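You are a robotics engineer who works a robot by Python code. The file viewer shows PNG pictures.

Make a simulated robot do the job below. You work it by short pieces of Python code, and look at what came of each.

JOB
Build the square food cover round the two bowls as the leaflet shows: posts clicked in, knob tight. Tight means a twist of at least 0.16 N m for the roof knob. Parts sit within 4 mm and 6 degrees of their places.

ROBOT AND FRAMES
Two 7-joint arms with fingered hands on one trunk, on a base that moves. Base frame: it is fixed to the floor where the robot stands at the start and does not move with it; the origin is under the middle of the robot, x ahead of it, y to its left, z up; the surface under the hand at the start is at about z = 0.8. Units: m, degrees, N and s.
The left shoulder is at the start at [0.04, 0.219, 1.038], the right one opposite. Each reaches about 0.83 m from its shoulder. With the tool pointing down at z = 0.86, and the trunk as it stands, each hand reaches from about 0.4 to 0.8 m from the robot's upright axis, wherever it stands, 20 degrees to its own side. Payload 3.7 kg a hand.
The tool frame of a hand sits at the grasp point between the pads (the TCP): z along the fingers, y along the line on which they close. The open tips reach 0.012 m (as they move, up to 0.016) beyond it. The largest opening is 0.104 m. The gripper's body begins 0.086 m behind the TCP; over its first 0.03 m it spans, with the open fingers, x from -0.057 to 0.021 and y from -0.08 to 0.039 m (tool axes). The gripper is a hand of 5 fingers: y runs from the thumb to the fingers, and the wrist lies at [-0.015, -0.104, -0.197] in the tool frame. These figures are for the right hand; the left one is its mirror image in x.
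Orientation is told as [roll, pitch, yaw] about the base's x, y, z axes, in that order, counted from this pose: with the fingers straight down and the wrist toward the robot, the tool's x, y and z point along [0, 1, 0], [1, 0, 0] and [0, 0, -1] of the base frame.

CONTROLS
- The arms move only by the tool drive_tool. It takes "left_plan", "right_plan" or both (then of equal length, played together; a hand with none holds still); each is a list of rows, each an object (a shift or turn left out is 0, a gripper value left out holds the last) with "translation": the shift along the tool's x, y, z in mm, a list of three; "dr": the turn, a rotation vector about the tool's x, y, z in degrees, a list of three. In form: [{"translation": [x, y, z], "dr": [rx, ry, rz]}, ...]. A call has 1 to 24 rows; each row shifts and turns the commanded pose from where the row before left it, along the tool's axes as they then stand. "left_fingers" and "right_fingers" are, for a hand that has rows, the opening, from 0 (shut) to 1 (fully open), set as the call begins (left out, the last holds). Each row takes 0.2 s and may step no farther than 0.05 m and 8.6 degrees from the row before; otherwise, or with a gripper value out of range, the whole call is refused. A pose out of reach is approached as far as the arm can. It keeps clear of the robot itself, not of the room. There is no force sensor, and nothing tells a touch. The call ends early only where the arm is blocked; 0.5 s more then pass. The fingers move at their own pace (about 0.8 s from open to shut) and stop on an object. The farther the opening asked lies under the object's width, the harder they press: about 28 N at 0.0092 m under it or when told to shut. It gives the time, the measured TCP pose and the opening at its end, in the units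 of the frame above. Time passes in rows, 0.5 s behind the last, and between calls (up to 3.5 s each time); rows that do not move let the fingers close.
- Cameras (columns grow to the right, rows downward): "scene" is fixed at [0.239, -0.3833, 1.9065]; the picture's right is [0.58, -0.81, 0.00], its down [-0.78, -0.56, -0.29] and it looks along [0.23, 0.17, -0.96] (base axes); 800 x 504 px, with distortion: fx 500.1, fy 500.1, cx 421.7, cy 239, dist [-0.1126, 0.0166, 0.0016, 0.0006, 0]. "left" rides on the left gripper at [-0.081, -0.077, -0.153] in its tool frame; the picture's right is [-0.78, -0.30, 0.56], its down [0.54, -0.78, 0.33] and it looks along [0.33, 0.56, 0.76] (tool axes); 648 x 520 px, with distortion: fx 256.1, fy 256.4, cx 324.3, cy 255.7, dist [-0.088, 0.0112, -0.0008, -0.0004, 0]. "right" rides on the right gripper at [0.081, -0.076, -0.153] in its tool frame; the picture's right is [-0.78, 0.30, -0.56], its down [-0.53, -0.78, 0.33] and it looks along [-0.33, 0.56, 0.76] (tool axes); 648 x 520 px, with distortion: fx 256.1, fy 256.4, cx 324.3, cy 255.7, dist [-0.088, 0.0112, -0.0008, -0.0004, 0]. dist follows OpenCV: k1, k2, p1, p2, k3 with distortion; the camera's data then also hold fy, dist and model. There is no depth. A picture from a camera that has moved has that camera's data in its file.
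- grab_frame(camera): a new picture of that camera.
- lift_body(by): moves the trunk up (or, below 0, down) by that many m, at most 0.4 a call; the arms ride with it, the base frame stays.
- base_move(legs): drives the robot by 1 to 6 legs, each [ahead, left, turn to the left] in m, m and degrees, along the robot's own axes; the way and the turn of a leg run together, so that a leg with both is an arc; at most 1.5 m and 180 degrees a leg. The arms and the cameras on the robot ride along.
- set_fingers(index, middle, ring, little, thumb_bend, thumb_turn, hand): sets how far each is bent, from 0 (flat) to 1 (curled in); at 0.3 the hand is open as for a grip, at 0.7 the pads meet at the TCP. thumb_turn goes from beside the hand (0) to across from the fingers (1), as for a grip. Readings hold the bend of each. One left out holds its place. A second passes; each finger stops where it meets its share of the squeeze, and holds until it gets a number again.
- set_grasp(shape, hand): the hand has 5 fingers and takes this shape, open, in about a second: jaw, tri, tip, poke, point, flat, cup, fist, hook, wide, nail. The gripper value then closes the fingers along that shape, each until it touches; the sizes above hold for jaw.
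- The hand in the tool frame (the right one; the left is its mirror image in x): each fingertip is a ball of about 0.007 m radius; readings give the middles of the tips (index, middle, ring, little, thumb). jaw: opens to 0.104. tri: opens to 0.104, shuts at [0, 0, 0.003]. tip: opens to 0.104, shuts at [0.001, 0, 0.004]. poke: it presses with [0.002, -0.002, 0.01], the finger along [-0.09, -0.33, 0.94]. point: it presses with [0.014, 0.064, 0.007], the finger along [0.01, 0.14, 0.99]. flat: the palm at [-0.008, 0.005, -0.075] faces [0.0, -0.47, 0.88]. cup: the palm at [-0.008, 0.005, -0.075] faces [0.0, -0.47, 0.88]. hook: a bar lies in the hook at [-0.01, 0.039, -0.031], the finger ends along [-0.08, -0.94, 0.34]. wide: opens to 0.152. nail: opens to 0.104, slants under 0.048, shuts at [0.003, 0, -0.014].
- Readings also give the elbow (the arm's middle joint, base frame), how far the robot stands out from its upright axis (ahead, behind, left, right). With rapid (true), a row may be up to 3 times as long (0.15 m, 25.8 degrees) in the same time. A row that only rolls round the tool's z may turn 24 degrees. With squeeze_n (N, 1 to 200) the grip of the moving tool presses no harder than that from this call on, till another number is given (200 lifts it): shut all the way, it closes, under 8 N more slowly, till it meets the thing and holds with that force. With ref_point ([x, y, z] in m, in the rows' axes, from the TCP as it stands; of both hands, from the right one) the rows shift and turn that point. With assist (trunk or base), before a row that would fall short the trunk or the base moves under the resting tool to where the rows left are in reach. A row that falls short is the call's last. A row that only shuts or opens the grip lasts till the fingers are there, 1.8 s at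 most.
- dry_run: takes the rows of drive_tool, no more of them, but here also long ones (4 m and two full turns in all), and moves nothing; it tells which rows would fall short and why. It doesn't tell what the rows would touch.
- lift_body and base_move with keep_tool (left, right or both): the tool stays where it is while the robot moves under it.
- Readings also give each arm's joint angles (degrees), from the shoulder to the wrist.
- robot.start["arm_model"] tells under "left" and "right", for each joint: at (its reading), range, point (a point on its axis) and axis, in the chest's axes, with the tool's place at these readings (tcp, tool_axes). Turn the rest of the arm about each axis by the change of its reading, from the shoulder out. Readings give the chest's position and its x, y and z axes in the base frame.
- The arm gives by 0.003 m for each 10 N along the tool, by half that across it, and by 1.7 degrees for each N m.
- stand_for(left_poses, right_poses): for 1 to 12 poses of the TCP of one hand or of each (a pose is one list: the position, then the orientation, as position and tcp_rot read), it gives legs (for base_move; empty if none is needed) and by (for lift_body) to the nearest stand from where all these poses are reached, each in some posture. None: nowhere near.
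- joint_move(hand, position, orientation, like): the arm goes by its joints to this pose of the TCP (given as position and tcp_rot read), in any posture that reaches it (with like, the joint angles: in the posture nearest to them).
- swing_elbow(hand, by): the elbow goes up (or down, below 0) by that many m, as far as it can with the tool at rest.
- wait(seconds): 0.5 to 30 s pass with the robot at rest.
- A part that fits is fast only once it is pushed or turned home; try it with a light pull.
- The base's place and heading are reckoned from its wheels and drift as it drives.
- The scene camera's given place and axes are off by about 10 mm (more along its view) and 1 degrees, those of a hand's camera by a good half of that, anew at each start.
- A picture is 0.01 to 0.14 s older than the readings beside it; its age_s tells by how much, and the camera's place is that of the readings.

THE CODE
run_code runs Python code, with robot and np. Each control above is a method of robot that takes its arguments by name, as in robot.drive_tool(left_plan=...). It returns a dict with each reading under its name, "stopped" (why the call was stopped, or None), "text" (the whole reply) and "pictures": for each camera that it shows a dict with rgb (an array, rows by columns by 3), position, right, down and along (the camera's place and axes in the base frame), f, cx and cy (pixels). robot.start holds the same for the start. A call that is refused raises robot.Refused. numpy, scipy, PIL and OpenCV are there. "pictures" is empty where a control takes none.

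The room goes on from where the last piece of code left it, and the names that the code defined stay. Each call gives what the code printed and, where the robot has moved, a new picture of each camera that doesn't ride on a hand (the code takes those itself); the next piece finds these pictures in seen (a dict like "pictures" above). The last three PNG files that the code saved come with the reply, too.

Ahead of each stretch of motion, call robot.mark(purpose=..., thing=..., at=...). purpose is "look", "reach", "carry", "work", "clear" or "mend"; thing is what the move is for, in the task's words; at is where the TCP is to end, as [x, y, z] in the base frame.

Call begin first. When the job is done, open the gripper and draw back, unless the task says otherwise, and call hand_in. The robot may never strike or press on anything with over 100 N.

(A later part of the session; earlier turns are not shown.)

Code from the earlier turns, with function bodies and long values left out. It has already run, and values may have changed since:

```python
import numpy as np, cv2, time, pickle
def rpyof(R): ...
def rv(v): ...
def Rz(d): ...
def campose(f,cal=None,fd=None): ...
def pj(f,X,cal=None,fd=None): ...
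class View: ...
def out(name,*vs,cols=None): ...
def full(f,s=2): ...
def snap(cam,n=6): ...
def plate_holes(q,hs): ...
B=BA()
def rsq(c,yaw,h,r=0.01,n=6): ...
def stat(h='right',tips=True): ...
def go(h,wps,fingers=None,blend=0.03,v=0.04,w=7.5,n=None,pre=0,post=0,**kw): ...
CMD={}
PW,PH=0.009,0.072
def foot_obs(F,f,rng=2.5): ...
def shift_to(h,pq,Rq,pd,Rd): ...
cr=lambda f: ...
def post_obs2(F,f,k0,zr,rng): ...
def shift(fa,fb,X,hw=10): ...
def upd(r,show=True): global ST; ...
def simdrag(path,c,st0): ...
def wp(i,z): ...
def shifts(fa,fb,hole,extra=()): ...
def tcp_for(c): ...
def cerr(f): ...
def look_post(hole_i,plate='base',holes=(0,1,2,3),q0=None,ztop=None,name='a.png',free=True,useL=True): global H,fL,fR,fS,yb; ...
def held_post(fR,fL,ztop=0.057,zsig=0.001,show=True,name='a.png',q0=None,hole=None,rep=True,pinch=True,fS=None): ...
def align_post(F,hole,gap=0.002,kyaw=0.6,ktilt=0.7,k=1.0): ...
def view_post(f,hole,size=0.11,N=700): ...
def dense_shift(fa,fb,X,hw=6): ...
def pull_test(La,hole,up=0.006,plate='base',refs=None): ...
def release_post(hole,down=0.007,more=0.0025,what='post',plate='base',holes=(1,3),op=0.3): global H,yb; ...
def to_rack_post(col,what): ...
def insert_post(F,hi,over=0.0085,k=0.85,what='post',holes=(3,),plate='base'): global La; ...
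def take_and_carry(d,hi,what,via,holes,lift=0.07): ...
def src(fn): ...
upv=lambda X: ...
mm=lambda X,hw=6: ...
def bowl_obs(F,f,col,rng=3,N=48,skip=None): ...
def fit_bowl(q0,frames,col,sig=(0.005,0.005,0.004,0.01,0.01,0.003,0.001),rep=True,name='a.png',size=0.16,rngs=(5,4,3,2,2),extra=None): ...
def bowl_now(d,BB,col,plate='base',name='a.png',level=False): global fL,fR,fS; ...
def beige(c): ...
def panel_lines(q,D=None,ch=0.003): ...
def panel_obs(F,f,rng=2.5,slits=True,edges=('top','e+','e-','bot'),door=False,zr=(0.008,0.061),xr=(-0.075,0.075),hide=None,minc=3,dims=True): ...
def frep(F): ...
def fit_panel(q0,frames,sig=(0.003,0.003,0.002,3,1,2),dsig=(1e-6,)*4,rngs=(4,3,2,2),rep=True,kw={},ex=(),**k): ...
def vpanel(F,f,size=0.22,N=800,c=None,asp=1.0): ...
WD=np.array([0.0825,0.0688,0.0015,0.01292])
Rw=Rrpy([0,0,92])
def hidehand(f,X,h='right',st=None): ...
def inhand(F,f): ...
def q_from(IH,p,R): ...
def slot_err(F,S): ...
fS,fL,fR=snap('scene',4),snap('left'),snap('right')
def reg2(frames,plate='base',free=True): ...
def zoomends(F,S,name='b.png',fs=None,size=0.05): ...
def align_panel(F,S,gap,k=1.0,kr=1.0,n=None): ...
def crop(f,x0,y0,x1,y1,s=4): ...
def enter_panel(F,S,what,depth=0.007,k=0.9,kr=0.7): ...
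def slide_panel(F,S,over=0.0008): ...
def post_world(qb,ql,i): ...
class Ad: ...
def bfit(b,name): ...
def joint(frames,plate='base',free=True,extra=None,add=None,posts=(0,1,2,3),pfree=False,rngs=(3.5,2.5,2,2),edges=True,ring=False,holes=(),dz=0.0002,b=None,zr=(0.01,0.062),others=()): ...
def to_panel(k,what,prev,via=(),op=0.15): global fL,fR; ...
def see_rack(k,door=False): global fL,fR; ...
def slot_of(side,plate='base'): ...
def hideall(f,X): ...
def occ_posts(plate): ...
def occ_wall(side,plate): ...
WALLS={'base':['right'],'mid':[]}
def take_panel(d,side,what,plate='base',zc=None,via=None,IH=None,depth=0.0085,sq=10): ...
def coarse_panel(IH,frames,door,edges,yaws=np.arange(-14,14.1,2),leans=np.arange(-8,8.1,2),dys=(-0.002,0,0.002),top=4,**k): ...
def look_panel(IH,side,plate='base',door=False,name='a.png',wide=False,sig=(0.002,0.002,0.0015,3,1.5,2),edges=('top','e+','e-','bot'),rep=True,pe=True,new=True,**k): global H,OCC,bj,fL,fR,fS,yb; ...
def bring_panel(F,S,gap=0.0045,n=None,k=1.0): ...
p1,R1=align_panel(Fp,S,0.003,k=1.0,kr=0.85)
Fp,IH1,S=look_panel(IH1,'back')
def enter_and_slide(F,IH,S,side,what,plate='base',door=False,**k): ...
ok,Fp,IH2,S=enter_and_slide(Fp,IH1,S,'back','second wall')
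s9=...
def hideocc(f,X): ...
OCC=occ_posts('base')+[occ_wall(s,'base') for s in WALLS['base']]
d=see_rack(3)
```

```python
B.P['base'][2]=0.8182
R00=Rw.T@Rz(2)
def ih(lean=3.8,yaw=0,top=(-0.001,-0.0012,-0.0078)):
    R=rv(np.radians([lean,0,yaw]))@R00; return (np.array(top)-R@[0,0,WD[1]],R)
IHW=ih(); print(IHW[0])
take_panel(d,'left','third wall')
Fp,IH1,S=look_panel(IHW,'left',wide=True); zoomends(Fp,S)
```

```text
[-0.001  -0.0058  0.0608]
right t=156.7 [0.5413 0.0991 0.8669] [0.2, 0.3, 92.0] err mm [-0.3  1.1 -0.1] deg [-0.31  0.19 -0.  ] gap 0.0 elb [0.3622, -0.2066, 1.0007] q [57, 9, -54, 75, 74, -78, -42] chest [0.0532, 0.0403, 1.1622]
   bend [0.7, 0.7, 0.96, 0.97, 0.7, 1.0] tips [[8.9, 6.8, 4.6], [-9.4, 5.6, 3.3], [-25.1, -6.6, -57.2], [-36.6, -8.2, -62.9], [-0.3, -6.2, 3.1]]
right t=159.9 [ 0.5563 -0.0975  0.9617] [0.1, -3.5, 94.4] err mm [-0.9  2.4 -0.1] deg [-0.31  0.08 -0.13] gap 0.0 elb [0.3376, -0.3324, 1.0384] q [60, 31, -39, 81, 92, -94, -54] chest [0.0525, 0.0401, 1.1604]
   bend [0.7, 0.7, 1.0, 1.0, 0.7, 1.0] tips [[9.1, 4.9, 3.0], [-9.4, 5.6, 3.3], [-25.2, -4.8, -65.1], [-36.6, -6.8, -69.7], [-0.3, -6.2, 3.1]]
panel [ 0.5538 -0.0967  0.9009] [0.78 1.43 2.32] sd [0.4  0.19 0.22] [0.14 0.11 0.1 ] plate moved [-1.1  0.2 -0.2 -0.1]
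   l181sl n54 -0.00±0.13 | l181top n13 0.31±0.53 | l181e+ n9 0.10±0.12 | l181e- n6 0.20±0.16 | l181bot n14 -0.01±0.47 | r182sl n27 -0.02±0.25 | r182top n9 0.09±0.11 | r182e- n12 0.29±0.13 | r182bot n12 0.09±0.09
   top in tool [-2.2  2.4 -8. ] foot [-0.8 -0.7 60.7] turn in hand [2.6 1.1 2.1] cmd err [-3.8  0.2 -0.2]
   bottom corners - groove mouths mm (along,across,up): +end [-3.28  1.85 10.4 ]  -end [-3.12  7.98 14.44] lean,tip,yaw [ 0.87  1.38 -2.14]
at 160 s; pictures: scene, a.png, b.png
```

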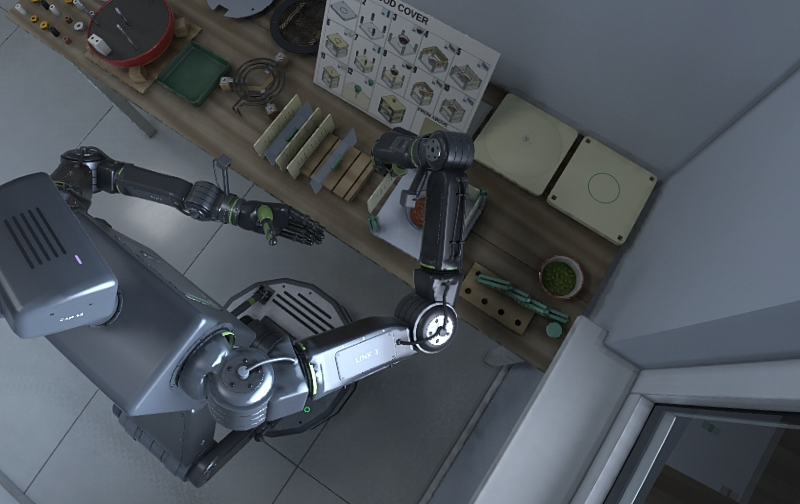

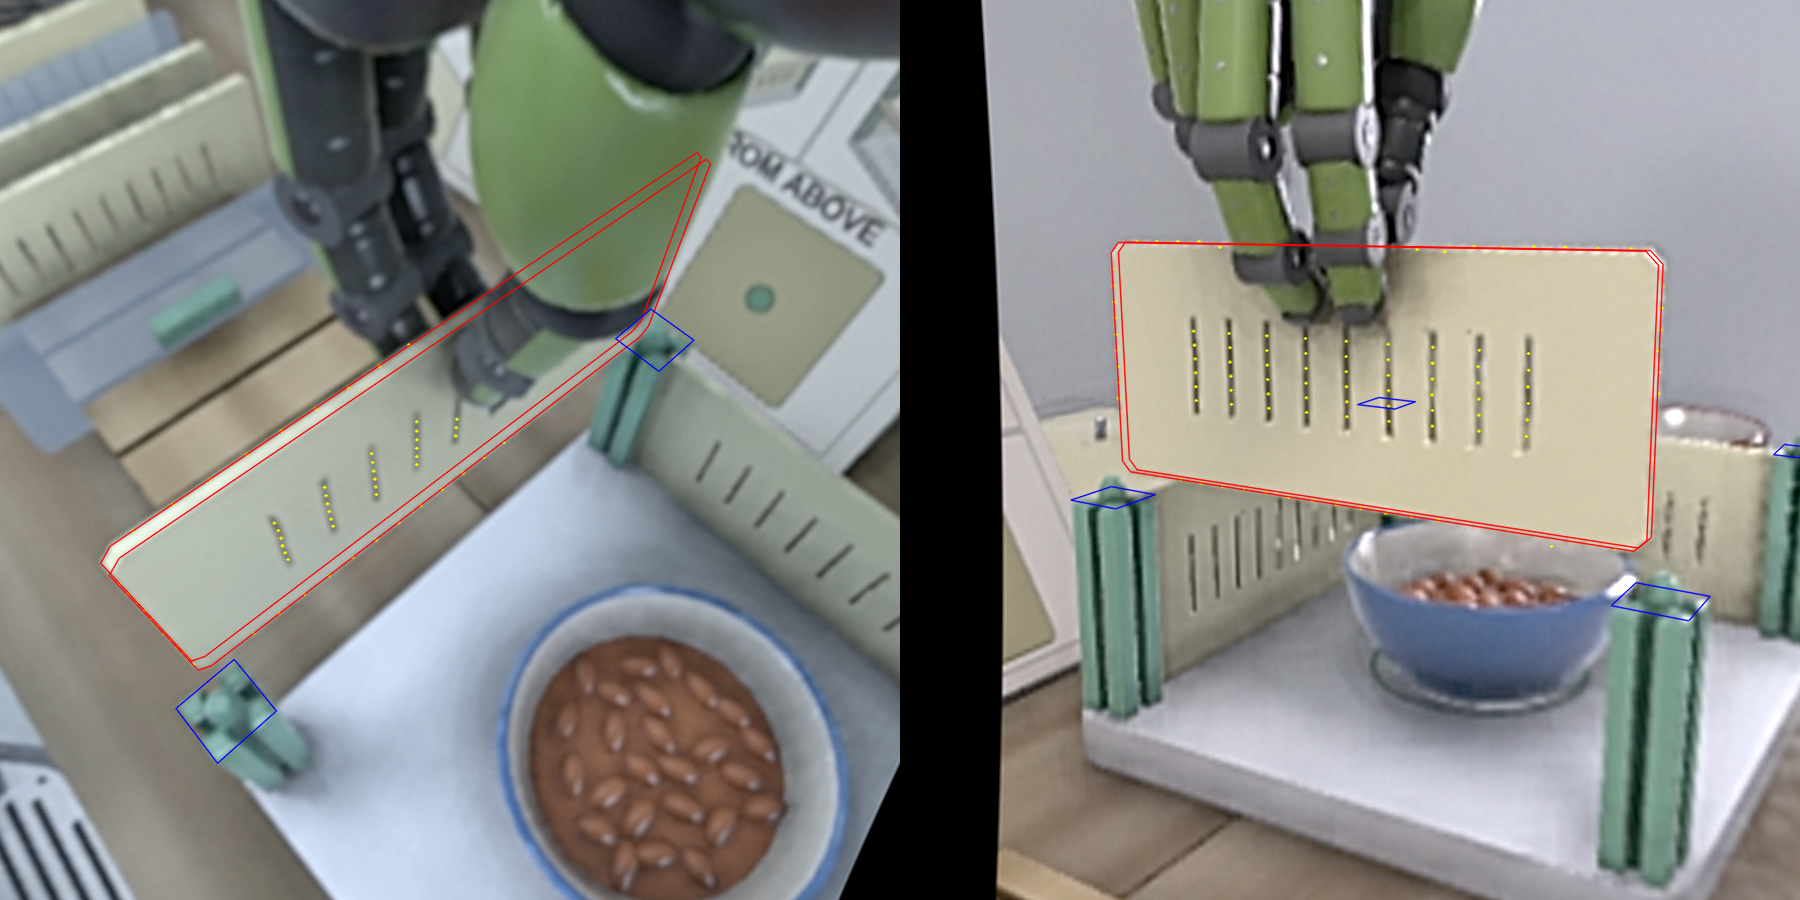

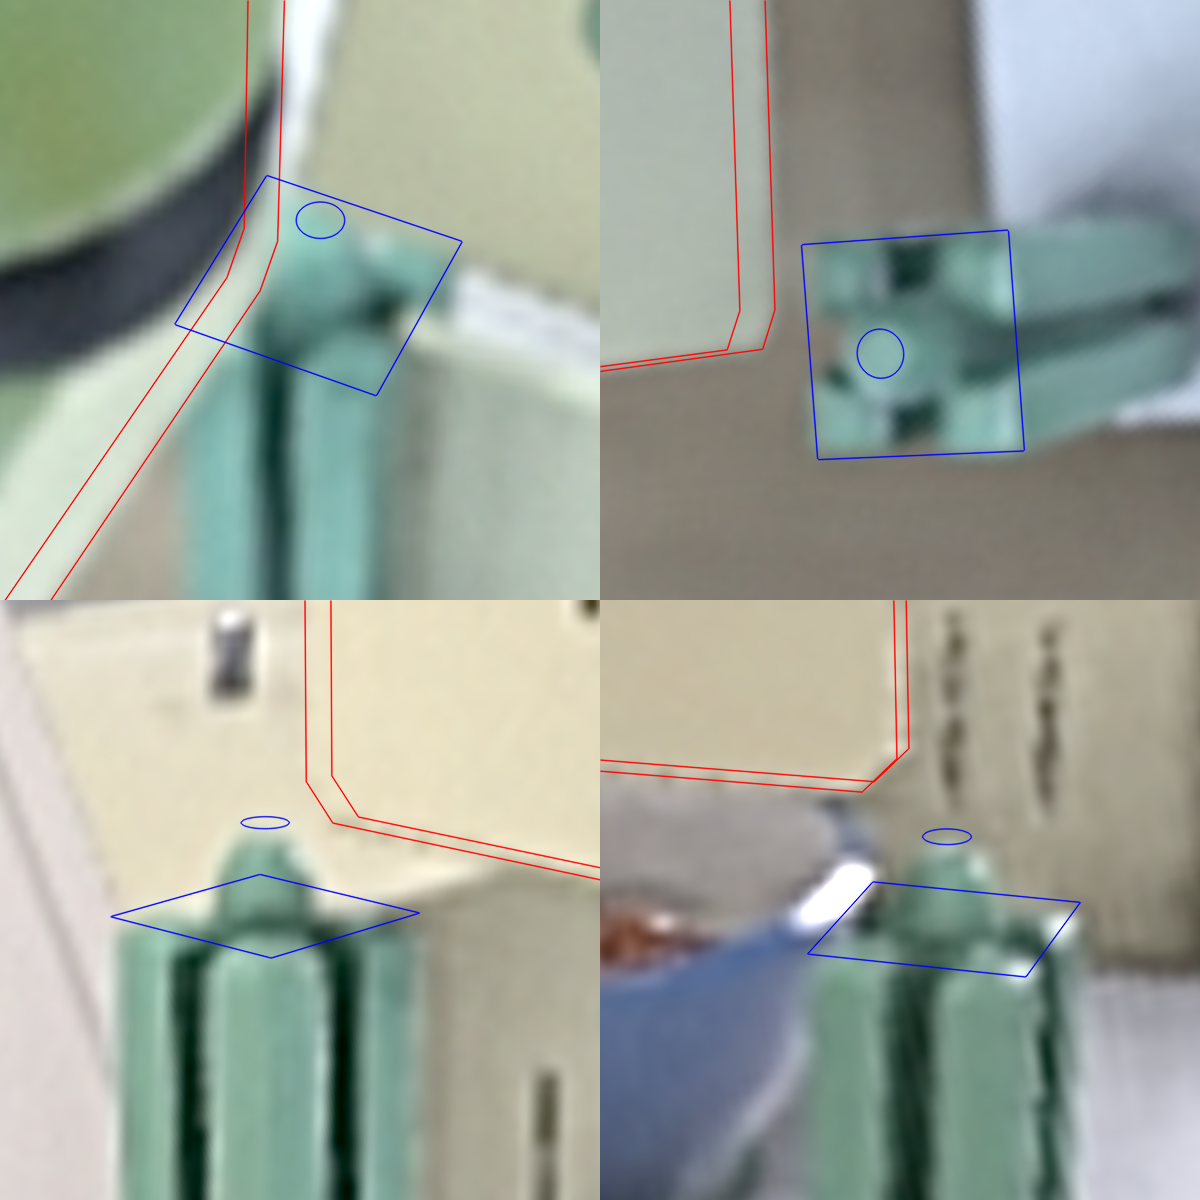

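```python
bring_panel(Fp,S,gap=0.004)
Fp,IH1,S=look_panel(IH1,'left'); zoomends(Fp,S)
```

```text
bottom corners - groove mouths mm (along,across,up): +end [-3.28  1.85 10.4 ]  -end [-3.12  7.98 14.44] lean,tip,yaw [ 0.87  1.38 -2.14]
right t=160.7 [ 0.5568 -0.1005  0.9532] [-1.2, -2.8, 96.7] err mm [-2.6  3.1 -0.3] deg [-0.13  0.16 -0.05] gap 0.0 elb [0.3398, -0.3325, 1.035] q [60, 31, -40, 80, 92, -94, -58] chest [0.0525, 0.04, 1.1604]
   bend [0.7, 0.7, 1.0, 1.0, 0.7, 1.0] tips [[9.1, 4.9, 3.0], [-9.4, 5.6, 3.3], [-25.2, -4.8, -65.1], [-36.6, -6.8, -69.7], [-0.3, -6.2, 3.1]]
panel [ 0.5567 -0.1018  0.892 ] [0.13 0.19 4.45] sd [0.4  0.19 0.21] [0.14 0.11 0.1 ] plate moved [-0.6 -0.4 -0.   0. ]
   l184sl n54 -0.01±0.15 | l184top n14 0.26±0.63 | l184e+ n8 0.15±0.17 | l184e- n5 0.19±0.46 | l184bot n19 -0.08±0.12 | r185sl n27 0.03±0.27 | r185top n9 0.09±0.18 | r185e- n12 0.30±0.10 | r185bot n13 0.11±0.07
   top in tool [-1.2 -0.5 -7.2] foot [ 0.4 -3.6 61.5] turn in hand [2.7 1.3 2.2] cmd err [-3.6  2.3  0.1]
   bottom corners - groove mouths mm (along,across,up): +end [-0.06 -0.17  3.2 ]  -end [-0.06 -0.05  3.73] lean,tip,yaw [ 0.14  0.18 -0.04]
at 161 s; pictures: scene, a.png, b.png
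```

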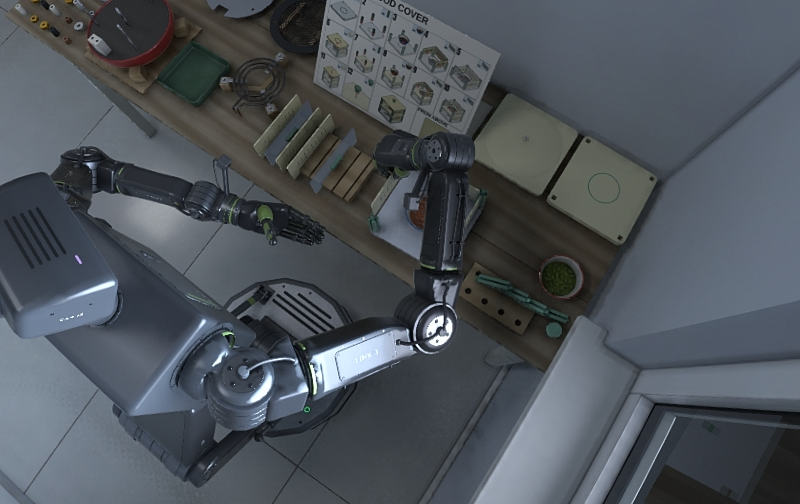

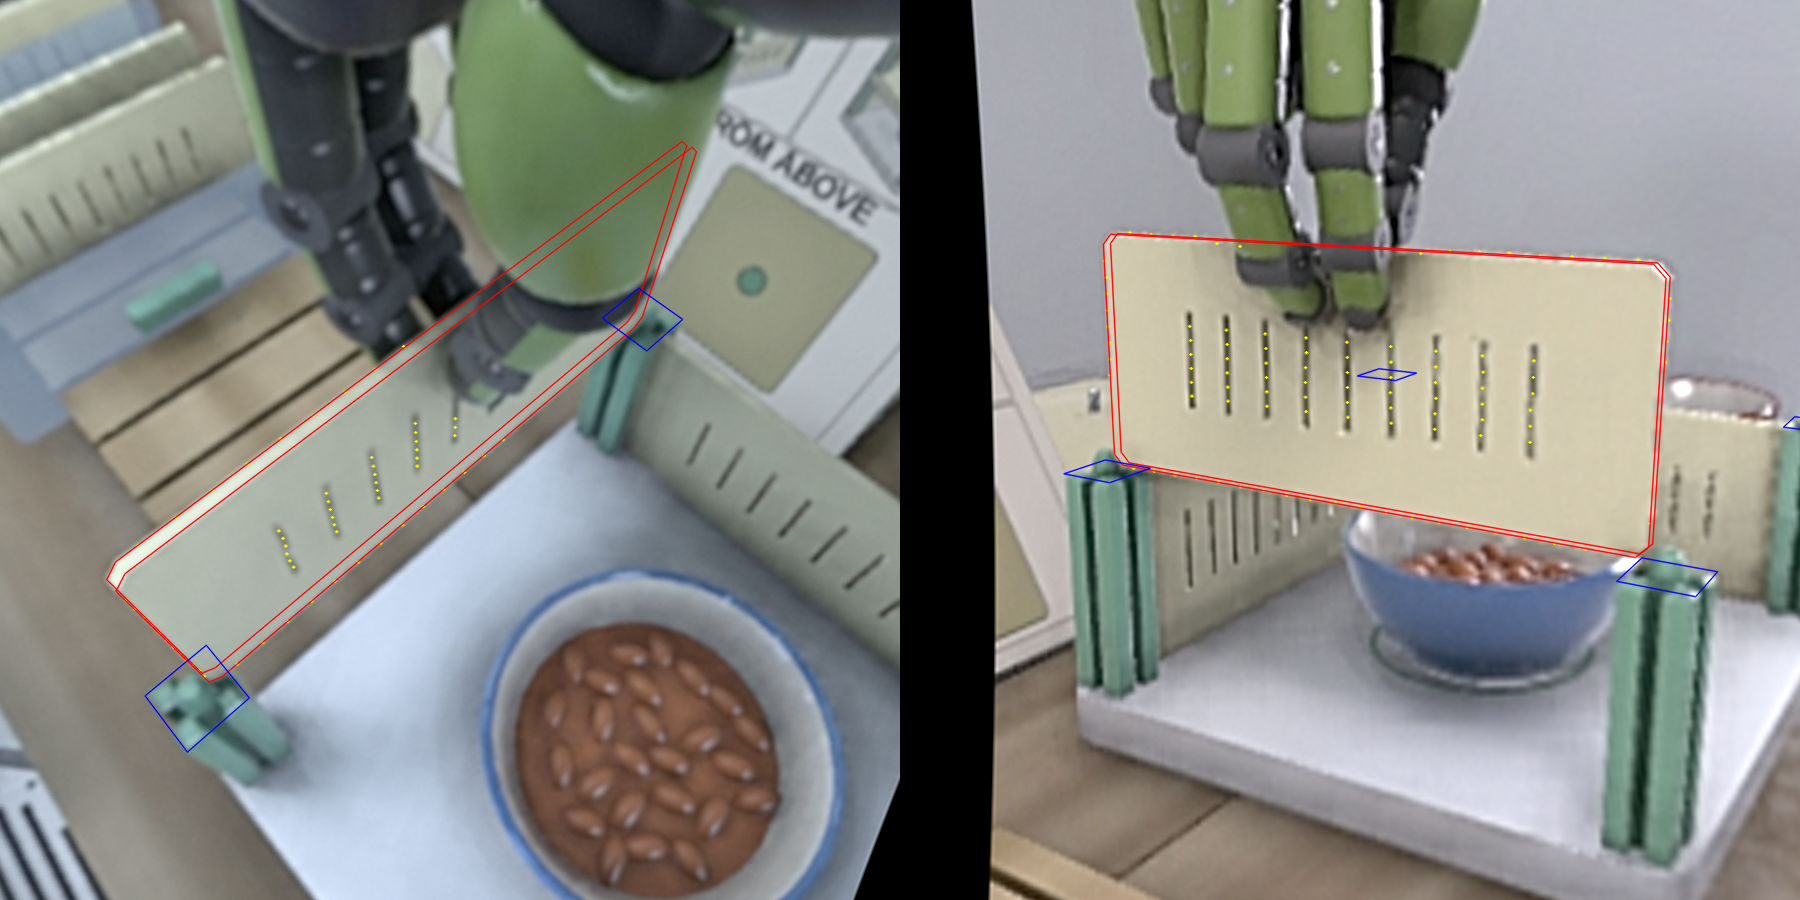

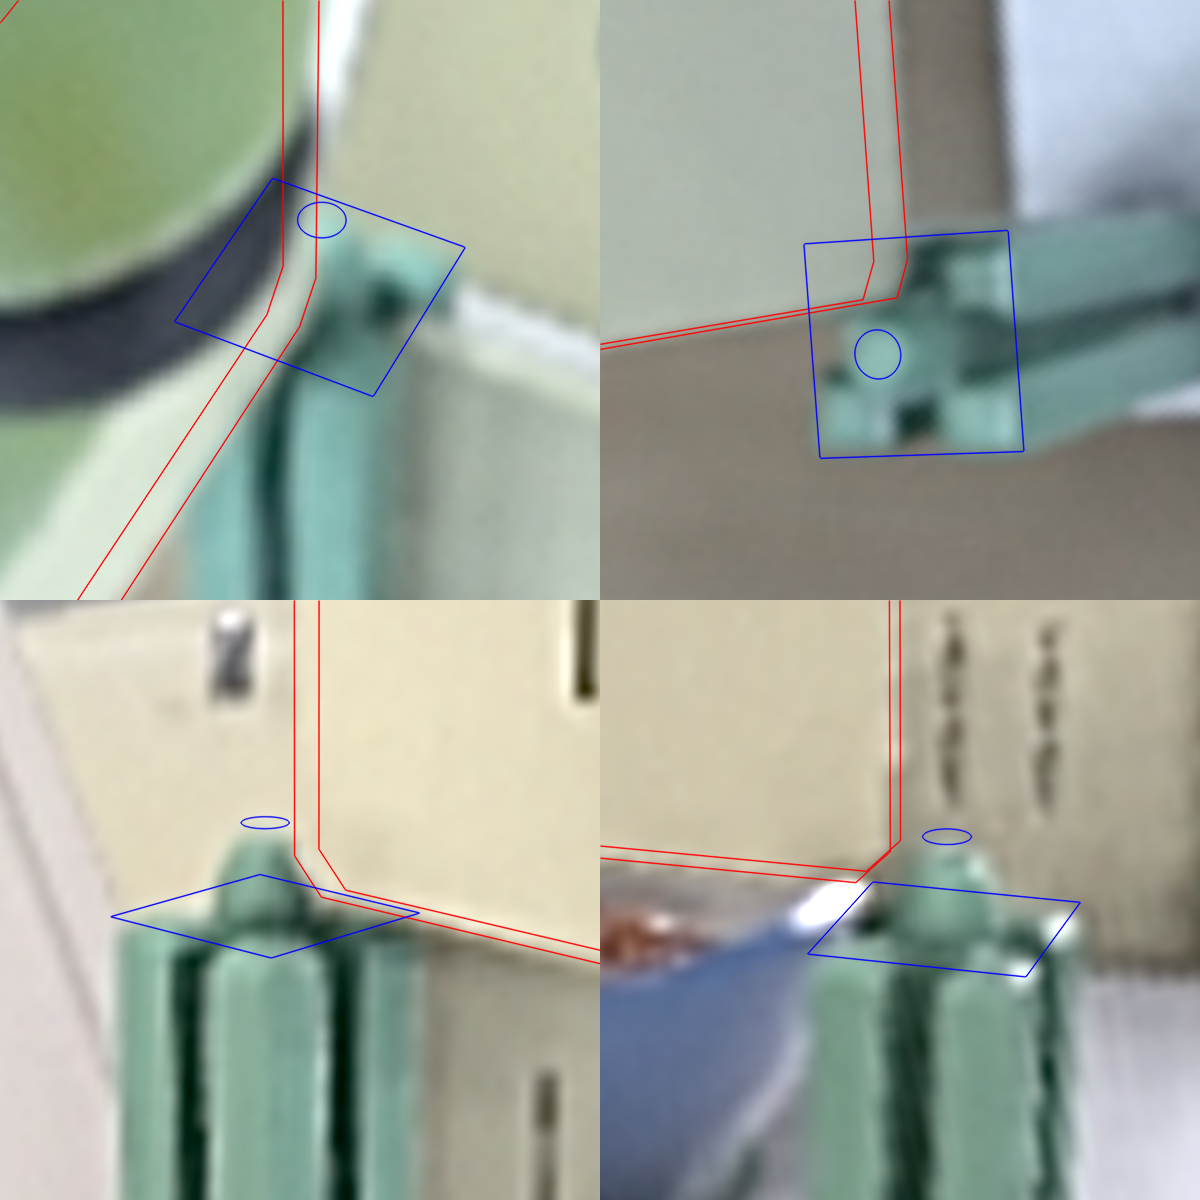

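```python
ok,Fp,IH2,S=enter_and_slide(Fp,IH1,S,'left','third wall')
```

```text
right t=161.8 [ 0.5582 -0.1013  0.9396] [-1.2, -2.7, 96.7] err mm [-1.1  2.1 -2.4] deg [-0.13  0.28 -0.07] gap 0.0 elb [0.3352, -0.3304, 1.0277] q [58, 31, -40, 80, 91, -94, -59] chest [0.0525, 0.0401, 1.1604]
panel [ 0.5564 -0.1019  0.8795] [-0.04  0.18  4.44] sd [0.43 0.2  0.21] [0.14 0.11 0.11] plate moved [ 0.5 -0.3 -0.1  0.1]
   l187sl n54 0.00±0.13 | l187top n13 0.29±0.37 | l187e+ n6 0.25±0.10 | l187e- n3 -0.10±0.51 | l187bot n19 -0.11±0.40 | r188sl n27 0.01±0.26 | r188top n9 -0.01±0.10 | r188e- n11 0.21±0.11 | r188bot n12 0.14±0.06
   top in tool [-0.3  2.3 -8.5] foot [ 1.3 -0.9 60.2] turn in hand [2.6 1.3 2.2] cmd err [-2.5 -0.4 -2.3]
   bottom corners - groove mouths mm (along,across,up): +end [-0.66 -0.03 -9.21]  -end [-0.66  0.32 -8.69] lean,tip,yaw [-0.02  0.18 -0.12]
   bottom corners - groove mouths mm (along,across,up): +end [-0.66 -0.03 -9.21]  -end [-0.66  0.32 -8.69] lean,tip,yaw [-0.02  0.18 -0.12]
right t=163.4 [ 0.5595 -0.1006  0.8783] [-1.3, -2.8, 96.7] err mm [ 0.2  2.8 -1.4] deg [-0.02  0.19 -0.08] gap 0.0 elb [0.3244, -0.3304, 1.0032] q [53, 31, -41, 78, 88, -89, -64] chest [0.0521, 0.0402, 1.1605]
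   bend [0.7, 0.7, 1.0, 1.0, 0.7, 1.0] tips [[9.1, 4.9, 3.0], [-9.4, 5.6, 3.3], [-25.2, -4.8, -65.1], [-36.6, -6.8, -69.7], [-0.3, -6.2, 3.1]]
panel [ 0.557  -0.1021  0.8205] [0.77 0.17 4.61] sd [0.45 0.42 0.27] [0.15 0.14 0.13] plate moved [ 0.9 -2.6 -0.  -0.2]
   l190sl n50 -0.01±0.11 | l190top n10 -0.03±0.38 | l190bot n19 -0.01±0.12 | r191sl n16 0.01±0.15 | r191top n9 -0.05±0.13 | r191bot n9 -0.03±0.19
   top in tool [  2.1  -0.9 -12. ] foot [ 3.7 -3.3 56.7] turn in hand [2.1 1.3 1.9] cmd err [ 0.1  2.1 -2.3]
   bottom corners - groove mouths mm (along,across,up): +end [ -1.07   2.91 -68.05]  -end [ -1.07   2.31 -67.73] lean,tip,yaw [0.78 0.11 0.21]
at 163 s; pictures: scene, b.png, a.png
```

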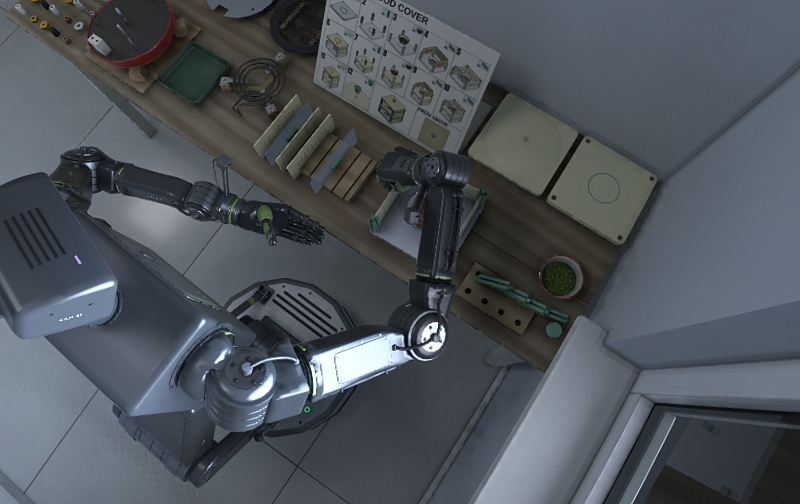

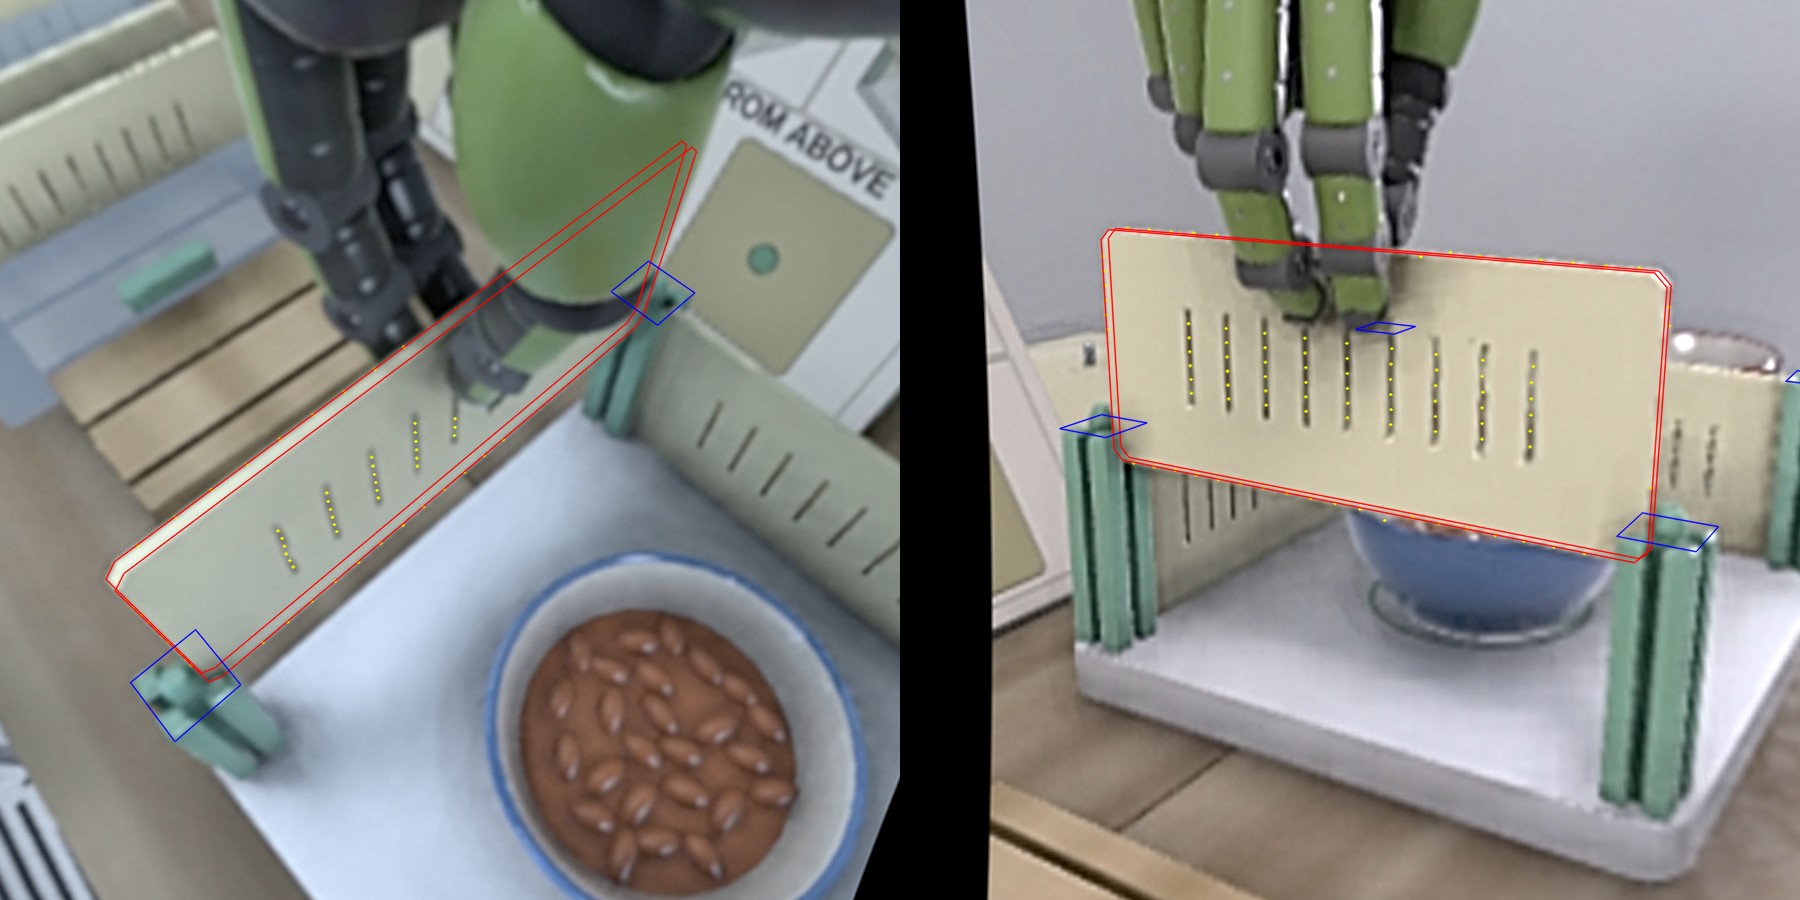

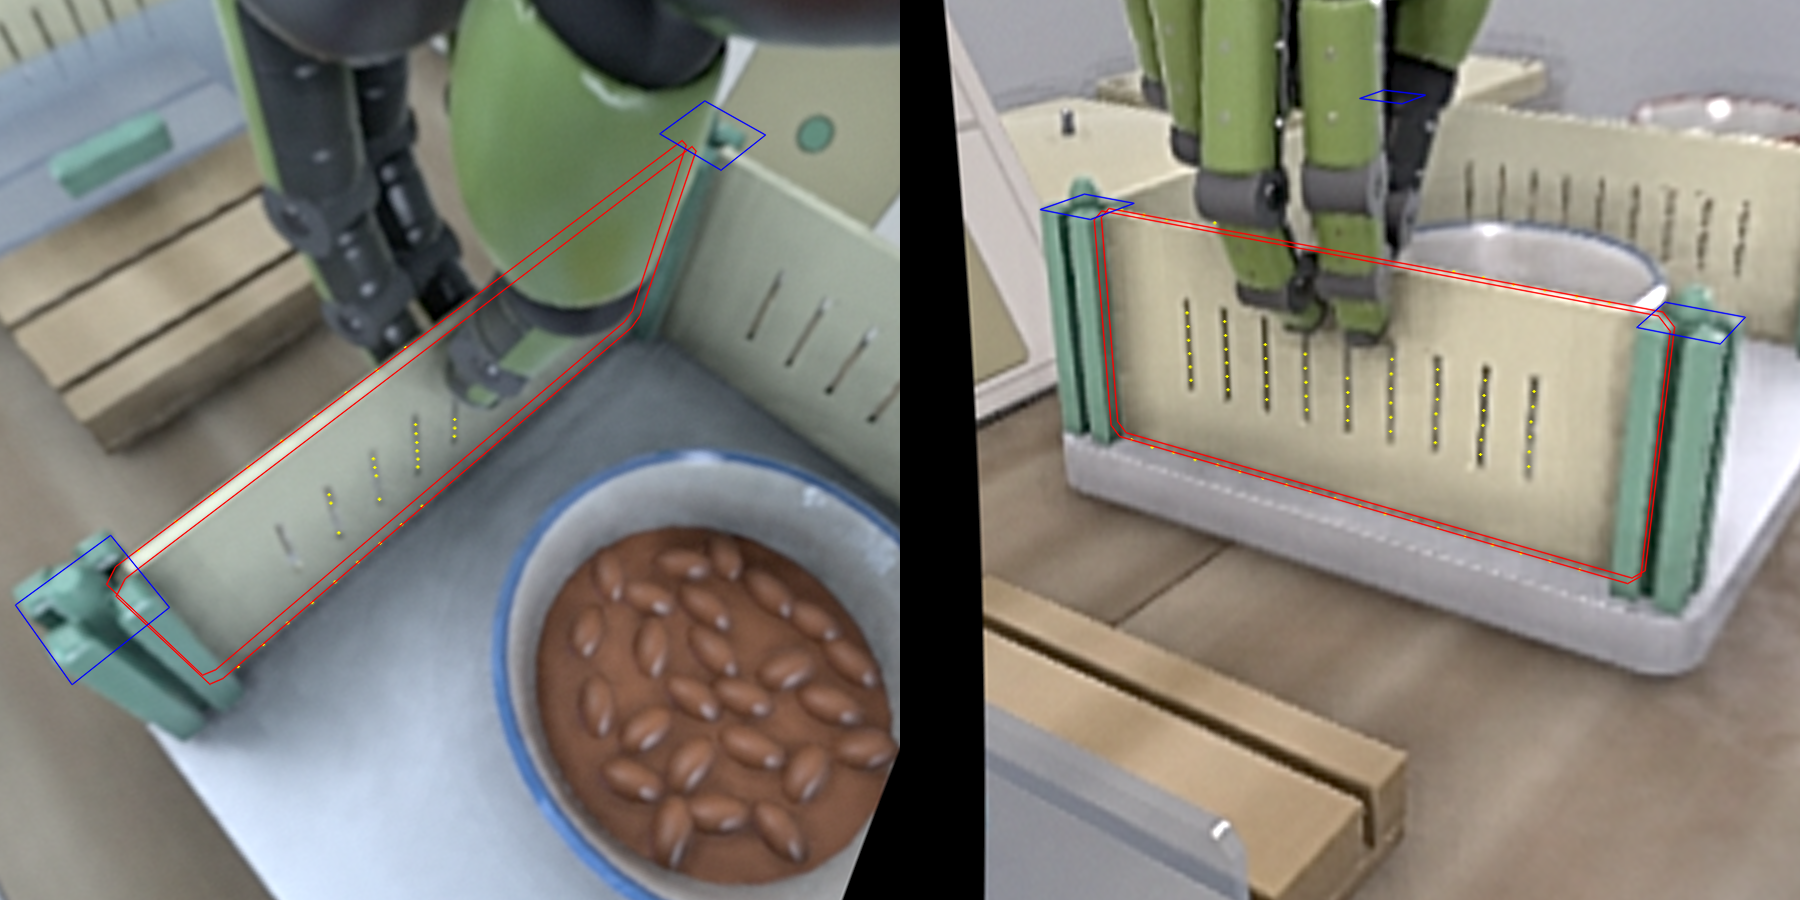

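```python
WALLS['base']=['right','back','left']
B.P['base']=np.array([0.564,-0.188,0.8182,4.45])
for f in (fL,fR): f.pop('fd',None)
OCC=occ_posts('base')+[occ_wall(s,'base') for s in WALLS['base']]
b=joint([fS,fL,fR],'base',rngs=(2,2,1.5)); print(B.P['base']); b.report()
H=plate_holes(B.P['base'],B.P['dims'][0]); yb=B.P['base'][3]; S=slot_of('left')
q=np.r_[S[:3],0,0,S[3]]
vs=[View(f,S[:3]+[0,0,0.035],0.24,900,sharp=0.7).lines(panel_lines(q)).line(rsq(B.P['base'][:3],yb,0.1003),(255,255,0)) for f in(fR,fL)]
for v in vs:
    for h_ in H: v.line(rsq(h_+[0,0,PH],yb,PW,0.0001,2),(0,0,255))
out('a.png',*vs)
```

```text
[ 0.5644 -0.1902  0.8181  4.4758]
(190, 'left') {'basee1': (8, 0.12), 'baseP0g+0+1': (14, 0.15), 'baseP0s-1': (14, 0.12), 'baseP2g+0+1': (14, 0.16), 'baseP2s-1': (14, 0.15), 'baseP3g+0+1': (14, 0.28), 'baseP3s+1': (10, 0.52), 'baseP3s-1': (13, 0.13)}
(191, 'right') {'basee2': (19, 0.13), 'leaf': (12, 0.1), 'baseP2g+0-1': (6, 1.6), 'baseP2s+1': (3, 0.92), 'baseP2s-1': (9, 0.25)}
at 163 s; pictures: a.png
```

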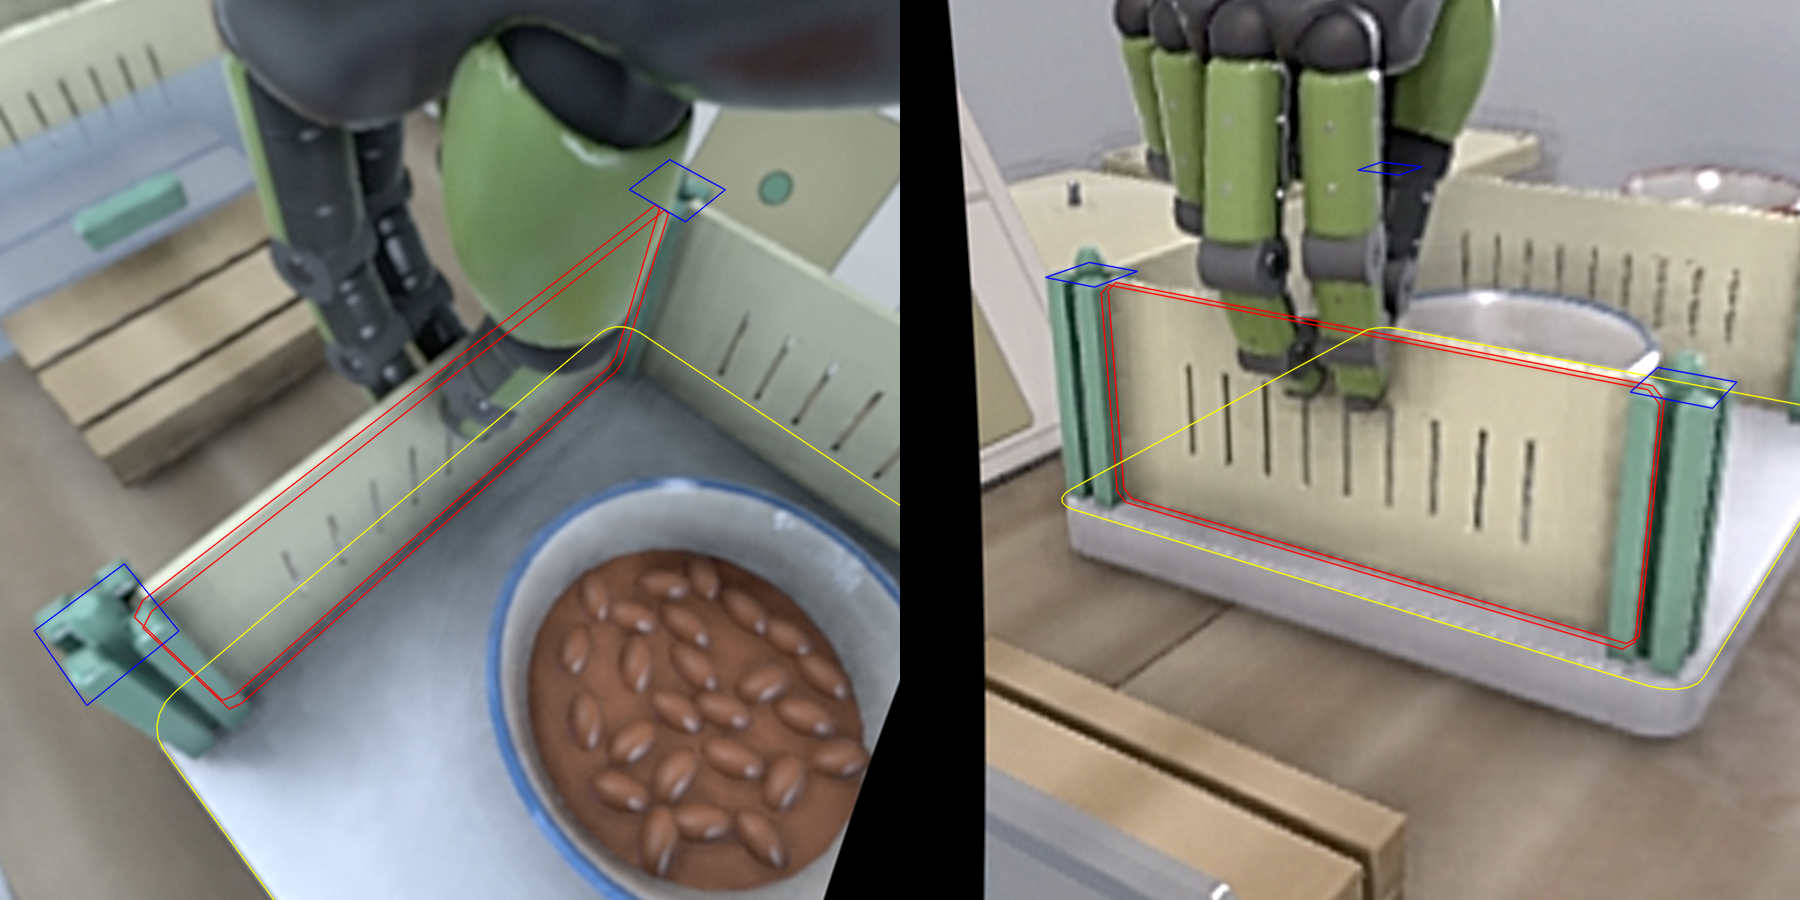

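```python
B.P['base']=np.array([0.564,-0.188,0.8182,4.45])
fLa=fL
hov=to_panel(2,'clear door','third wall',op=0.14)
d=see_rack(2,door=True)
fS,fL=snap('scene',6),snap('left')
Xs=[S[:3]+Rz(S[3])@[x,0.0015,0.0344+z] for x in(-0.0388,0.0517) for z in (0.0135,-0.0135)]
upv=lambda X:(pj(fLa,np.array(X)+[0,0,0.001])-pj(fLa,X))[0]
mm=lambda X,hw=6:(lambda s,u:round(float(s@u/(u@u)),1))(dense_shift(fLa,fL,X,hw),upv(X))
print('wall moved up by',[mm(X) for X in Xs],'post tops',mm(H[2]+[0,0,0.072]),mm(H[0]+[0,0,0.072]))
out('b.png',full(fL,1.5),full(fR,1.5)); out('c.png',View(fS,B.P['base'][:3]+[0,0,0.03],0.3,800,up=(1,0,0),sharp=0.7))
```

```text
right t=166.9 [0.54   0.0646 0.8931] [-0.1, 0.2, 92.1] err mm [-0.7  1.8 -1.7] deg [-0.2  -0.11  0.1 ] gap 0.0157 elb [0.3577, -0.2418, 1.0032] q [58, 14, -51, 81, 76, -82, -41] chest [0.0522, 0.0395, 1.1604]
   bend [0.65, 0.64, 0.95, 0.96, 0.64, 1.0] tips [[8.0, 14.4, 3.8], [-8.5, 14.7, 4.1], [-25.6, -7.0, -55.3], [-35.3, -8.5, -61.9], [0.3, -15.6, 2.7]]
panel [0.5421 0.0649 0.806 ] [0.34 0.02 1.9 ] sd [0.11 0.33 0.3 ] [0.2  0.1  0.23] 
   r192top n10 -0.01±0.14 | r192e- n12 -0.03±0.13
top in tool [-2.1004 -0.0863 18.2688] cmd err [-0.7018  1.7576 -1.728 ]
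wall moved up by [-0.1, -0.5, 0.2, -0.6] post tops -0.2 0.1
at 167 s; pictures: scene, a.png, b.png, c.png
```

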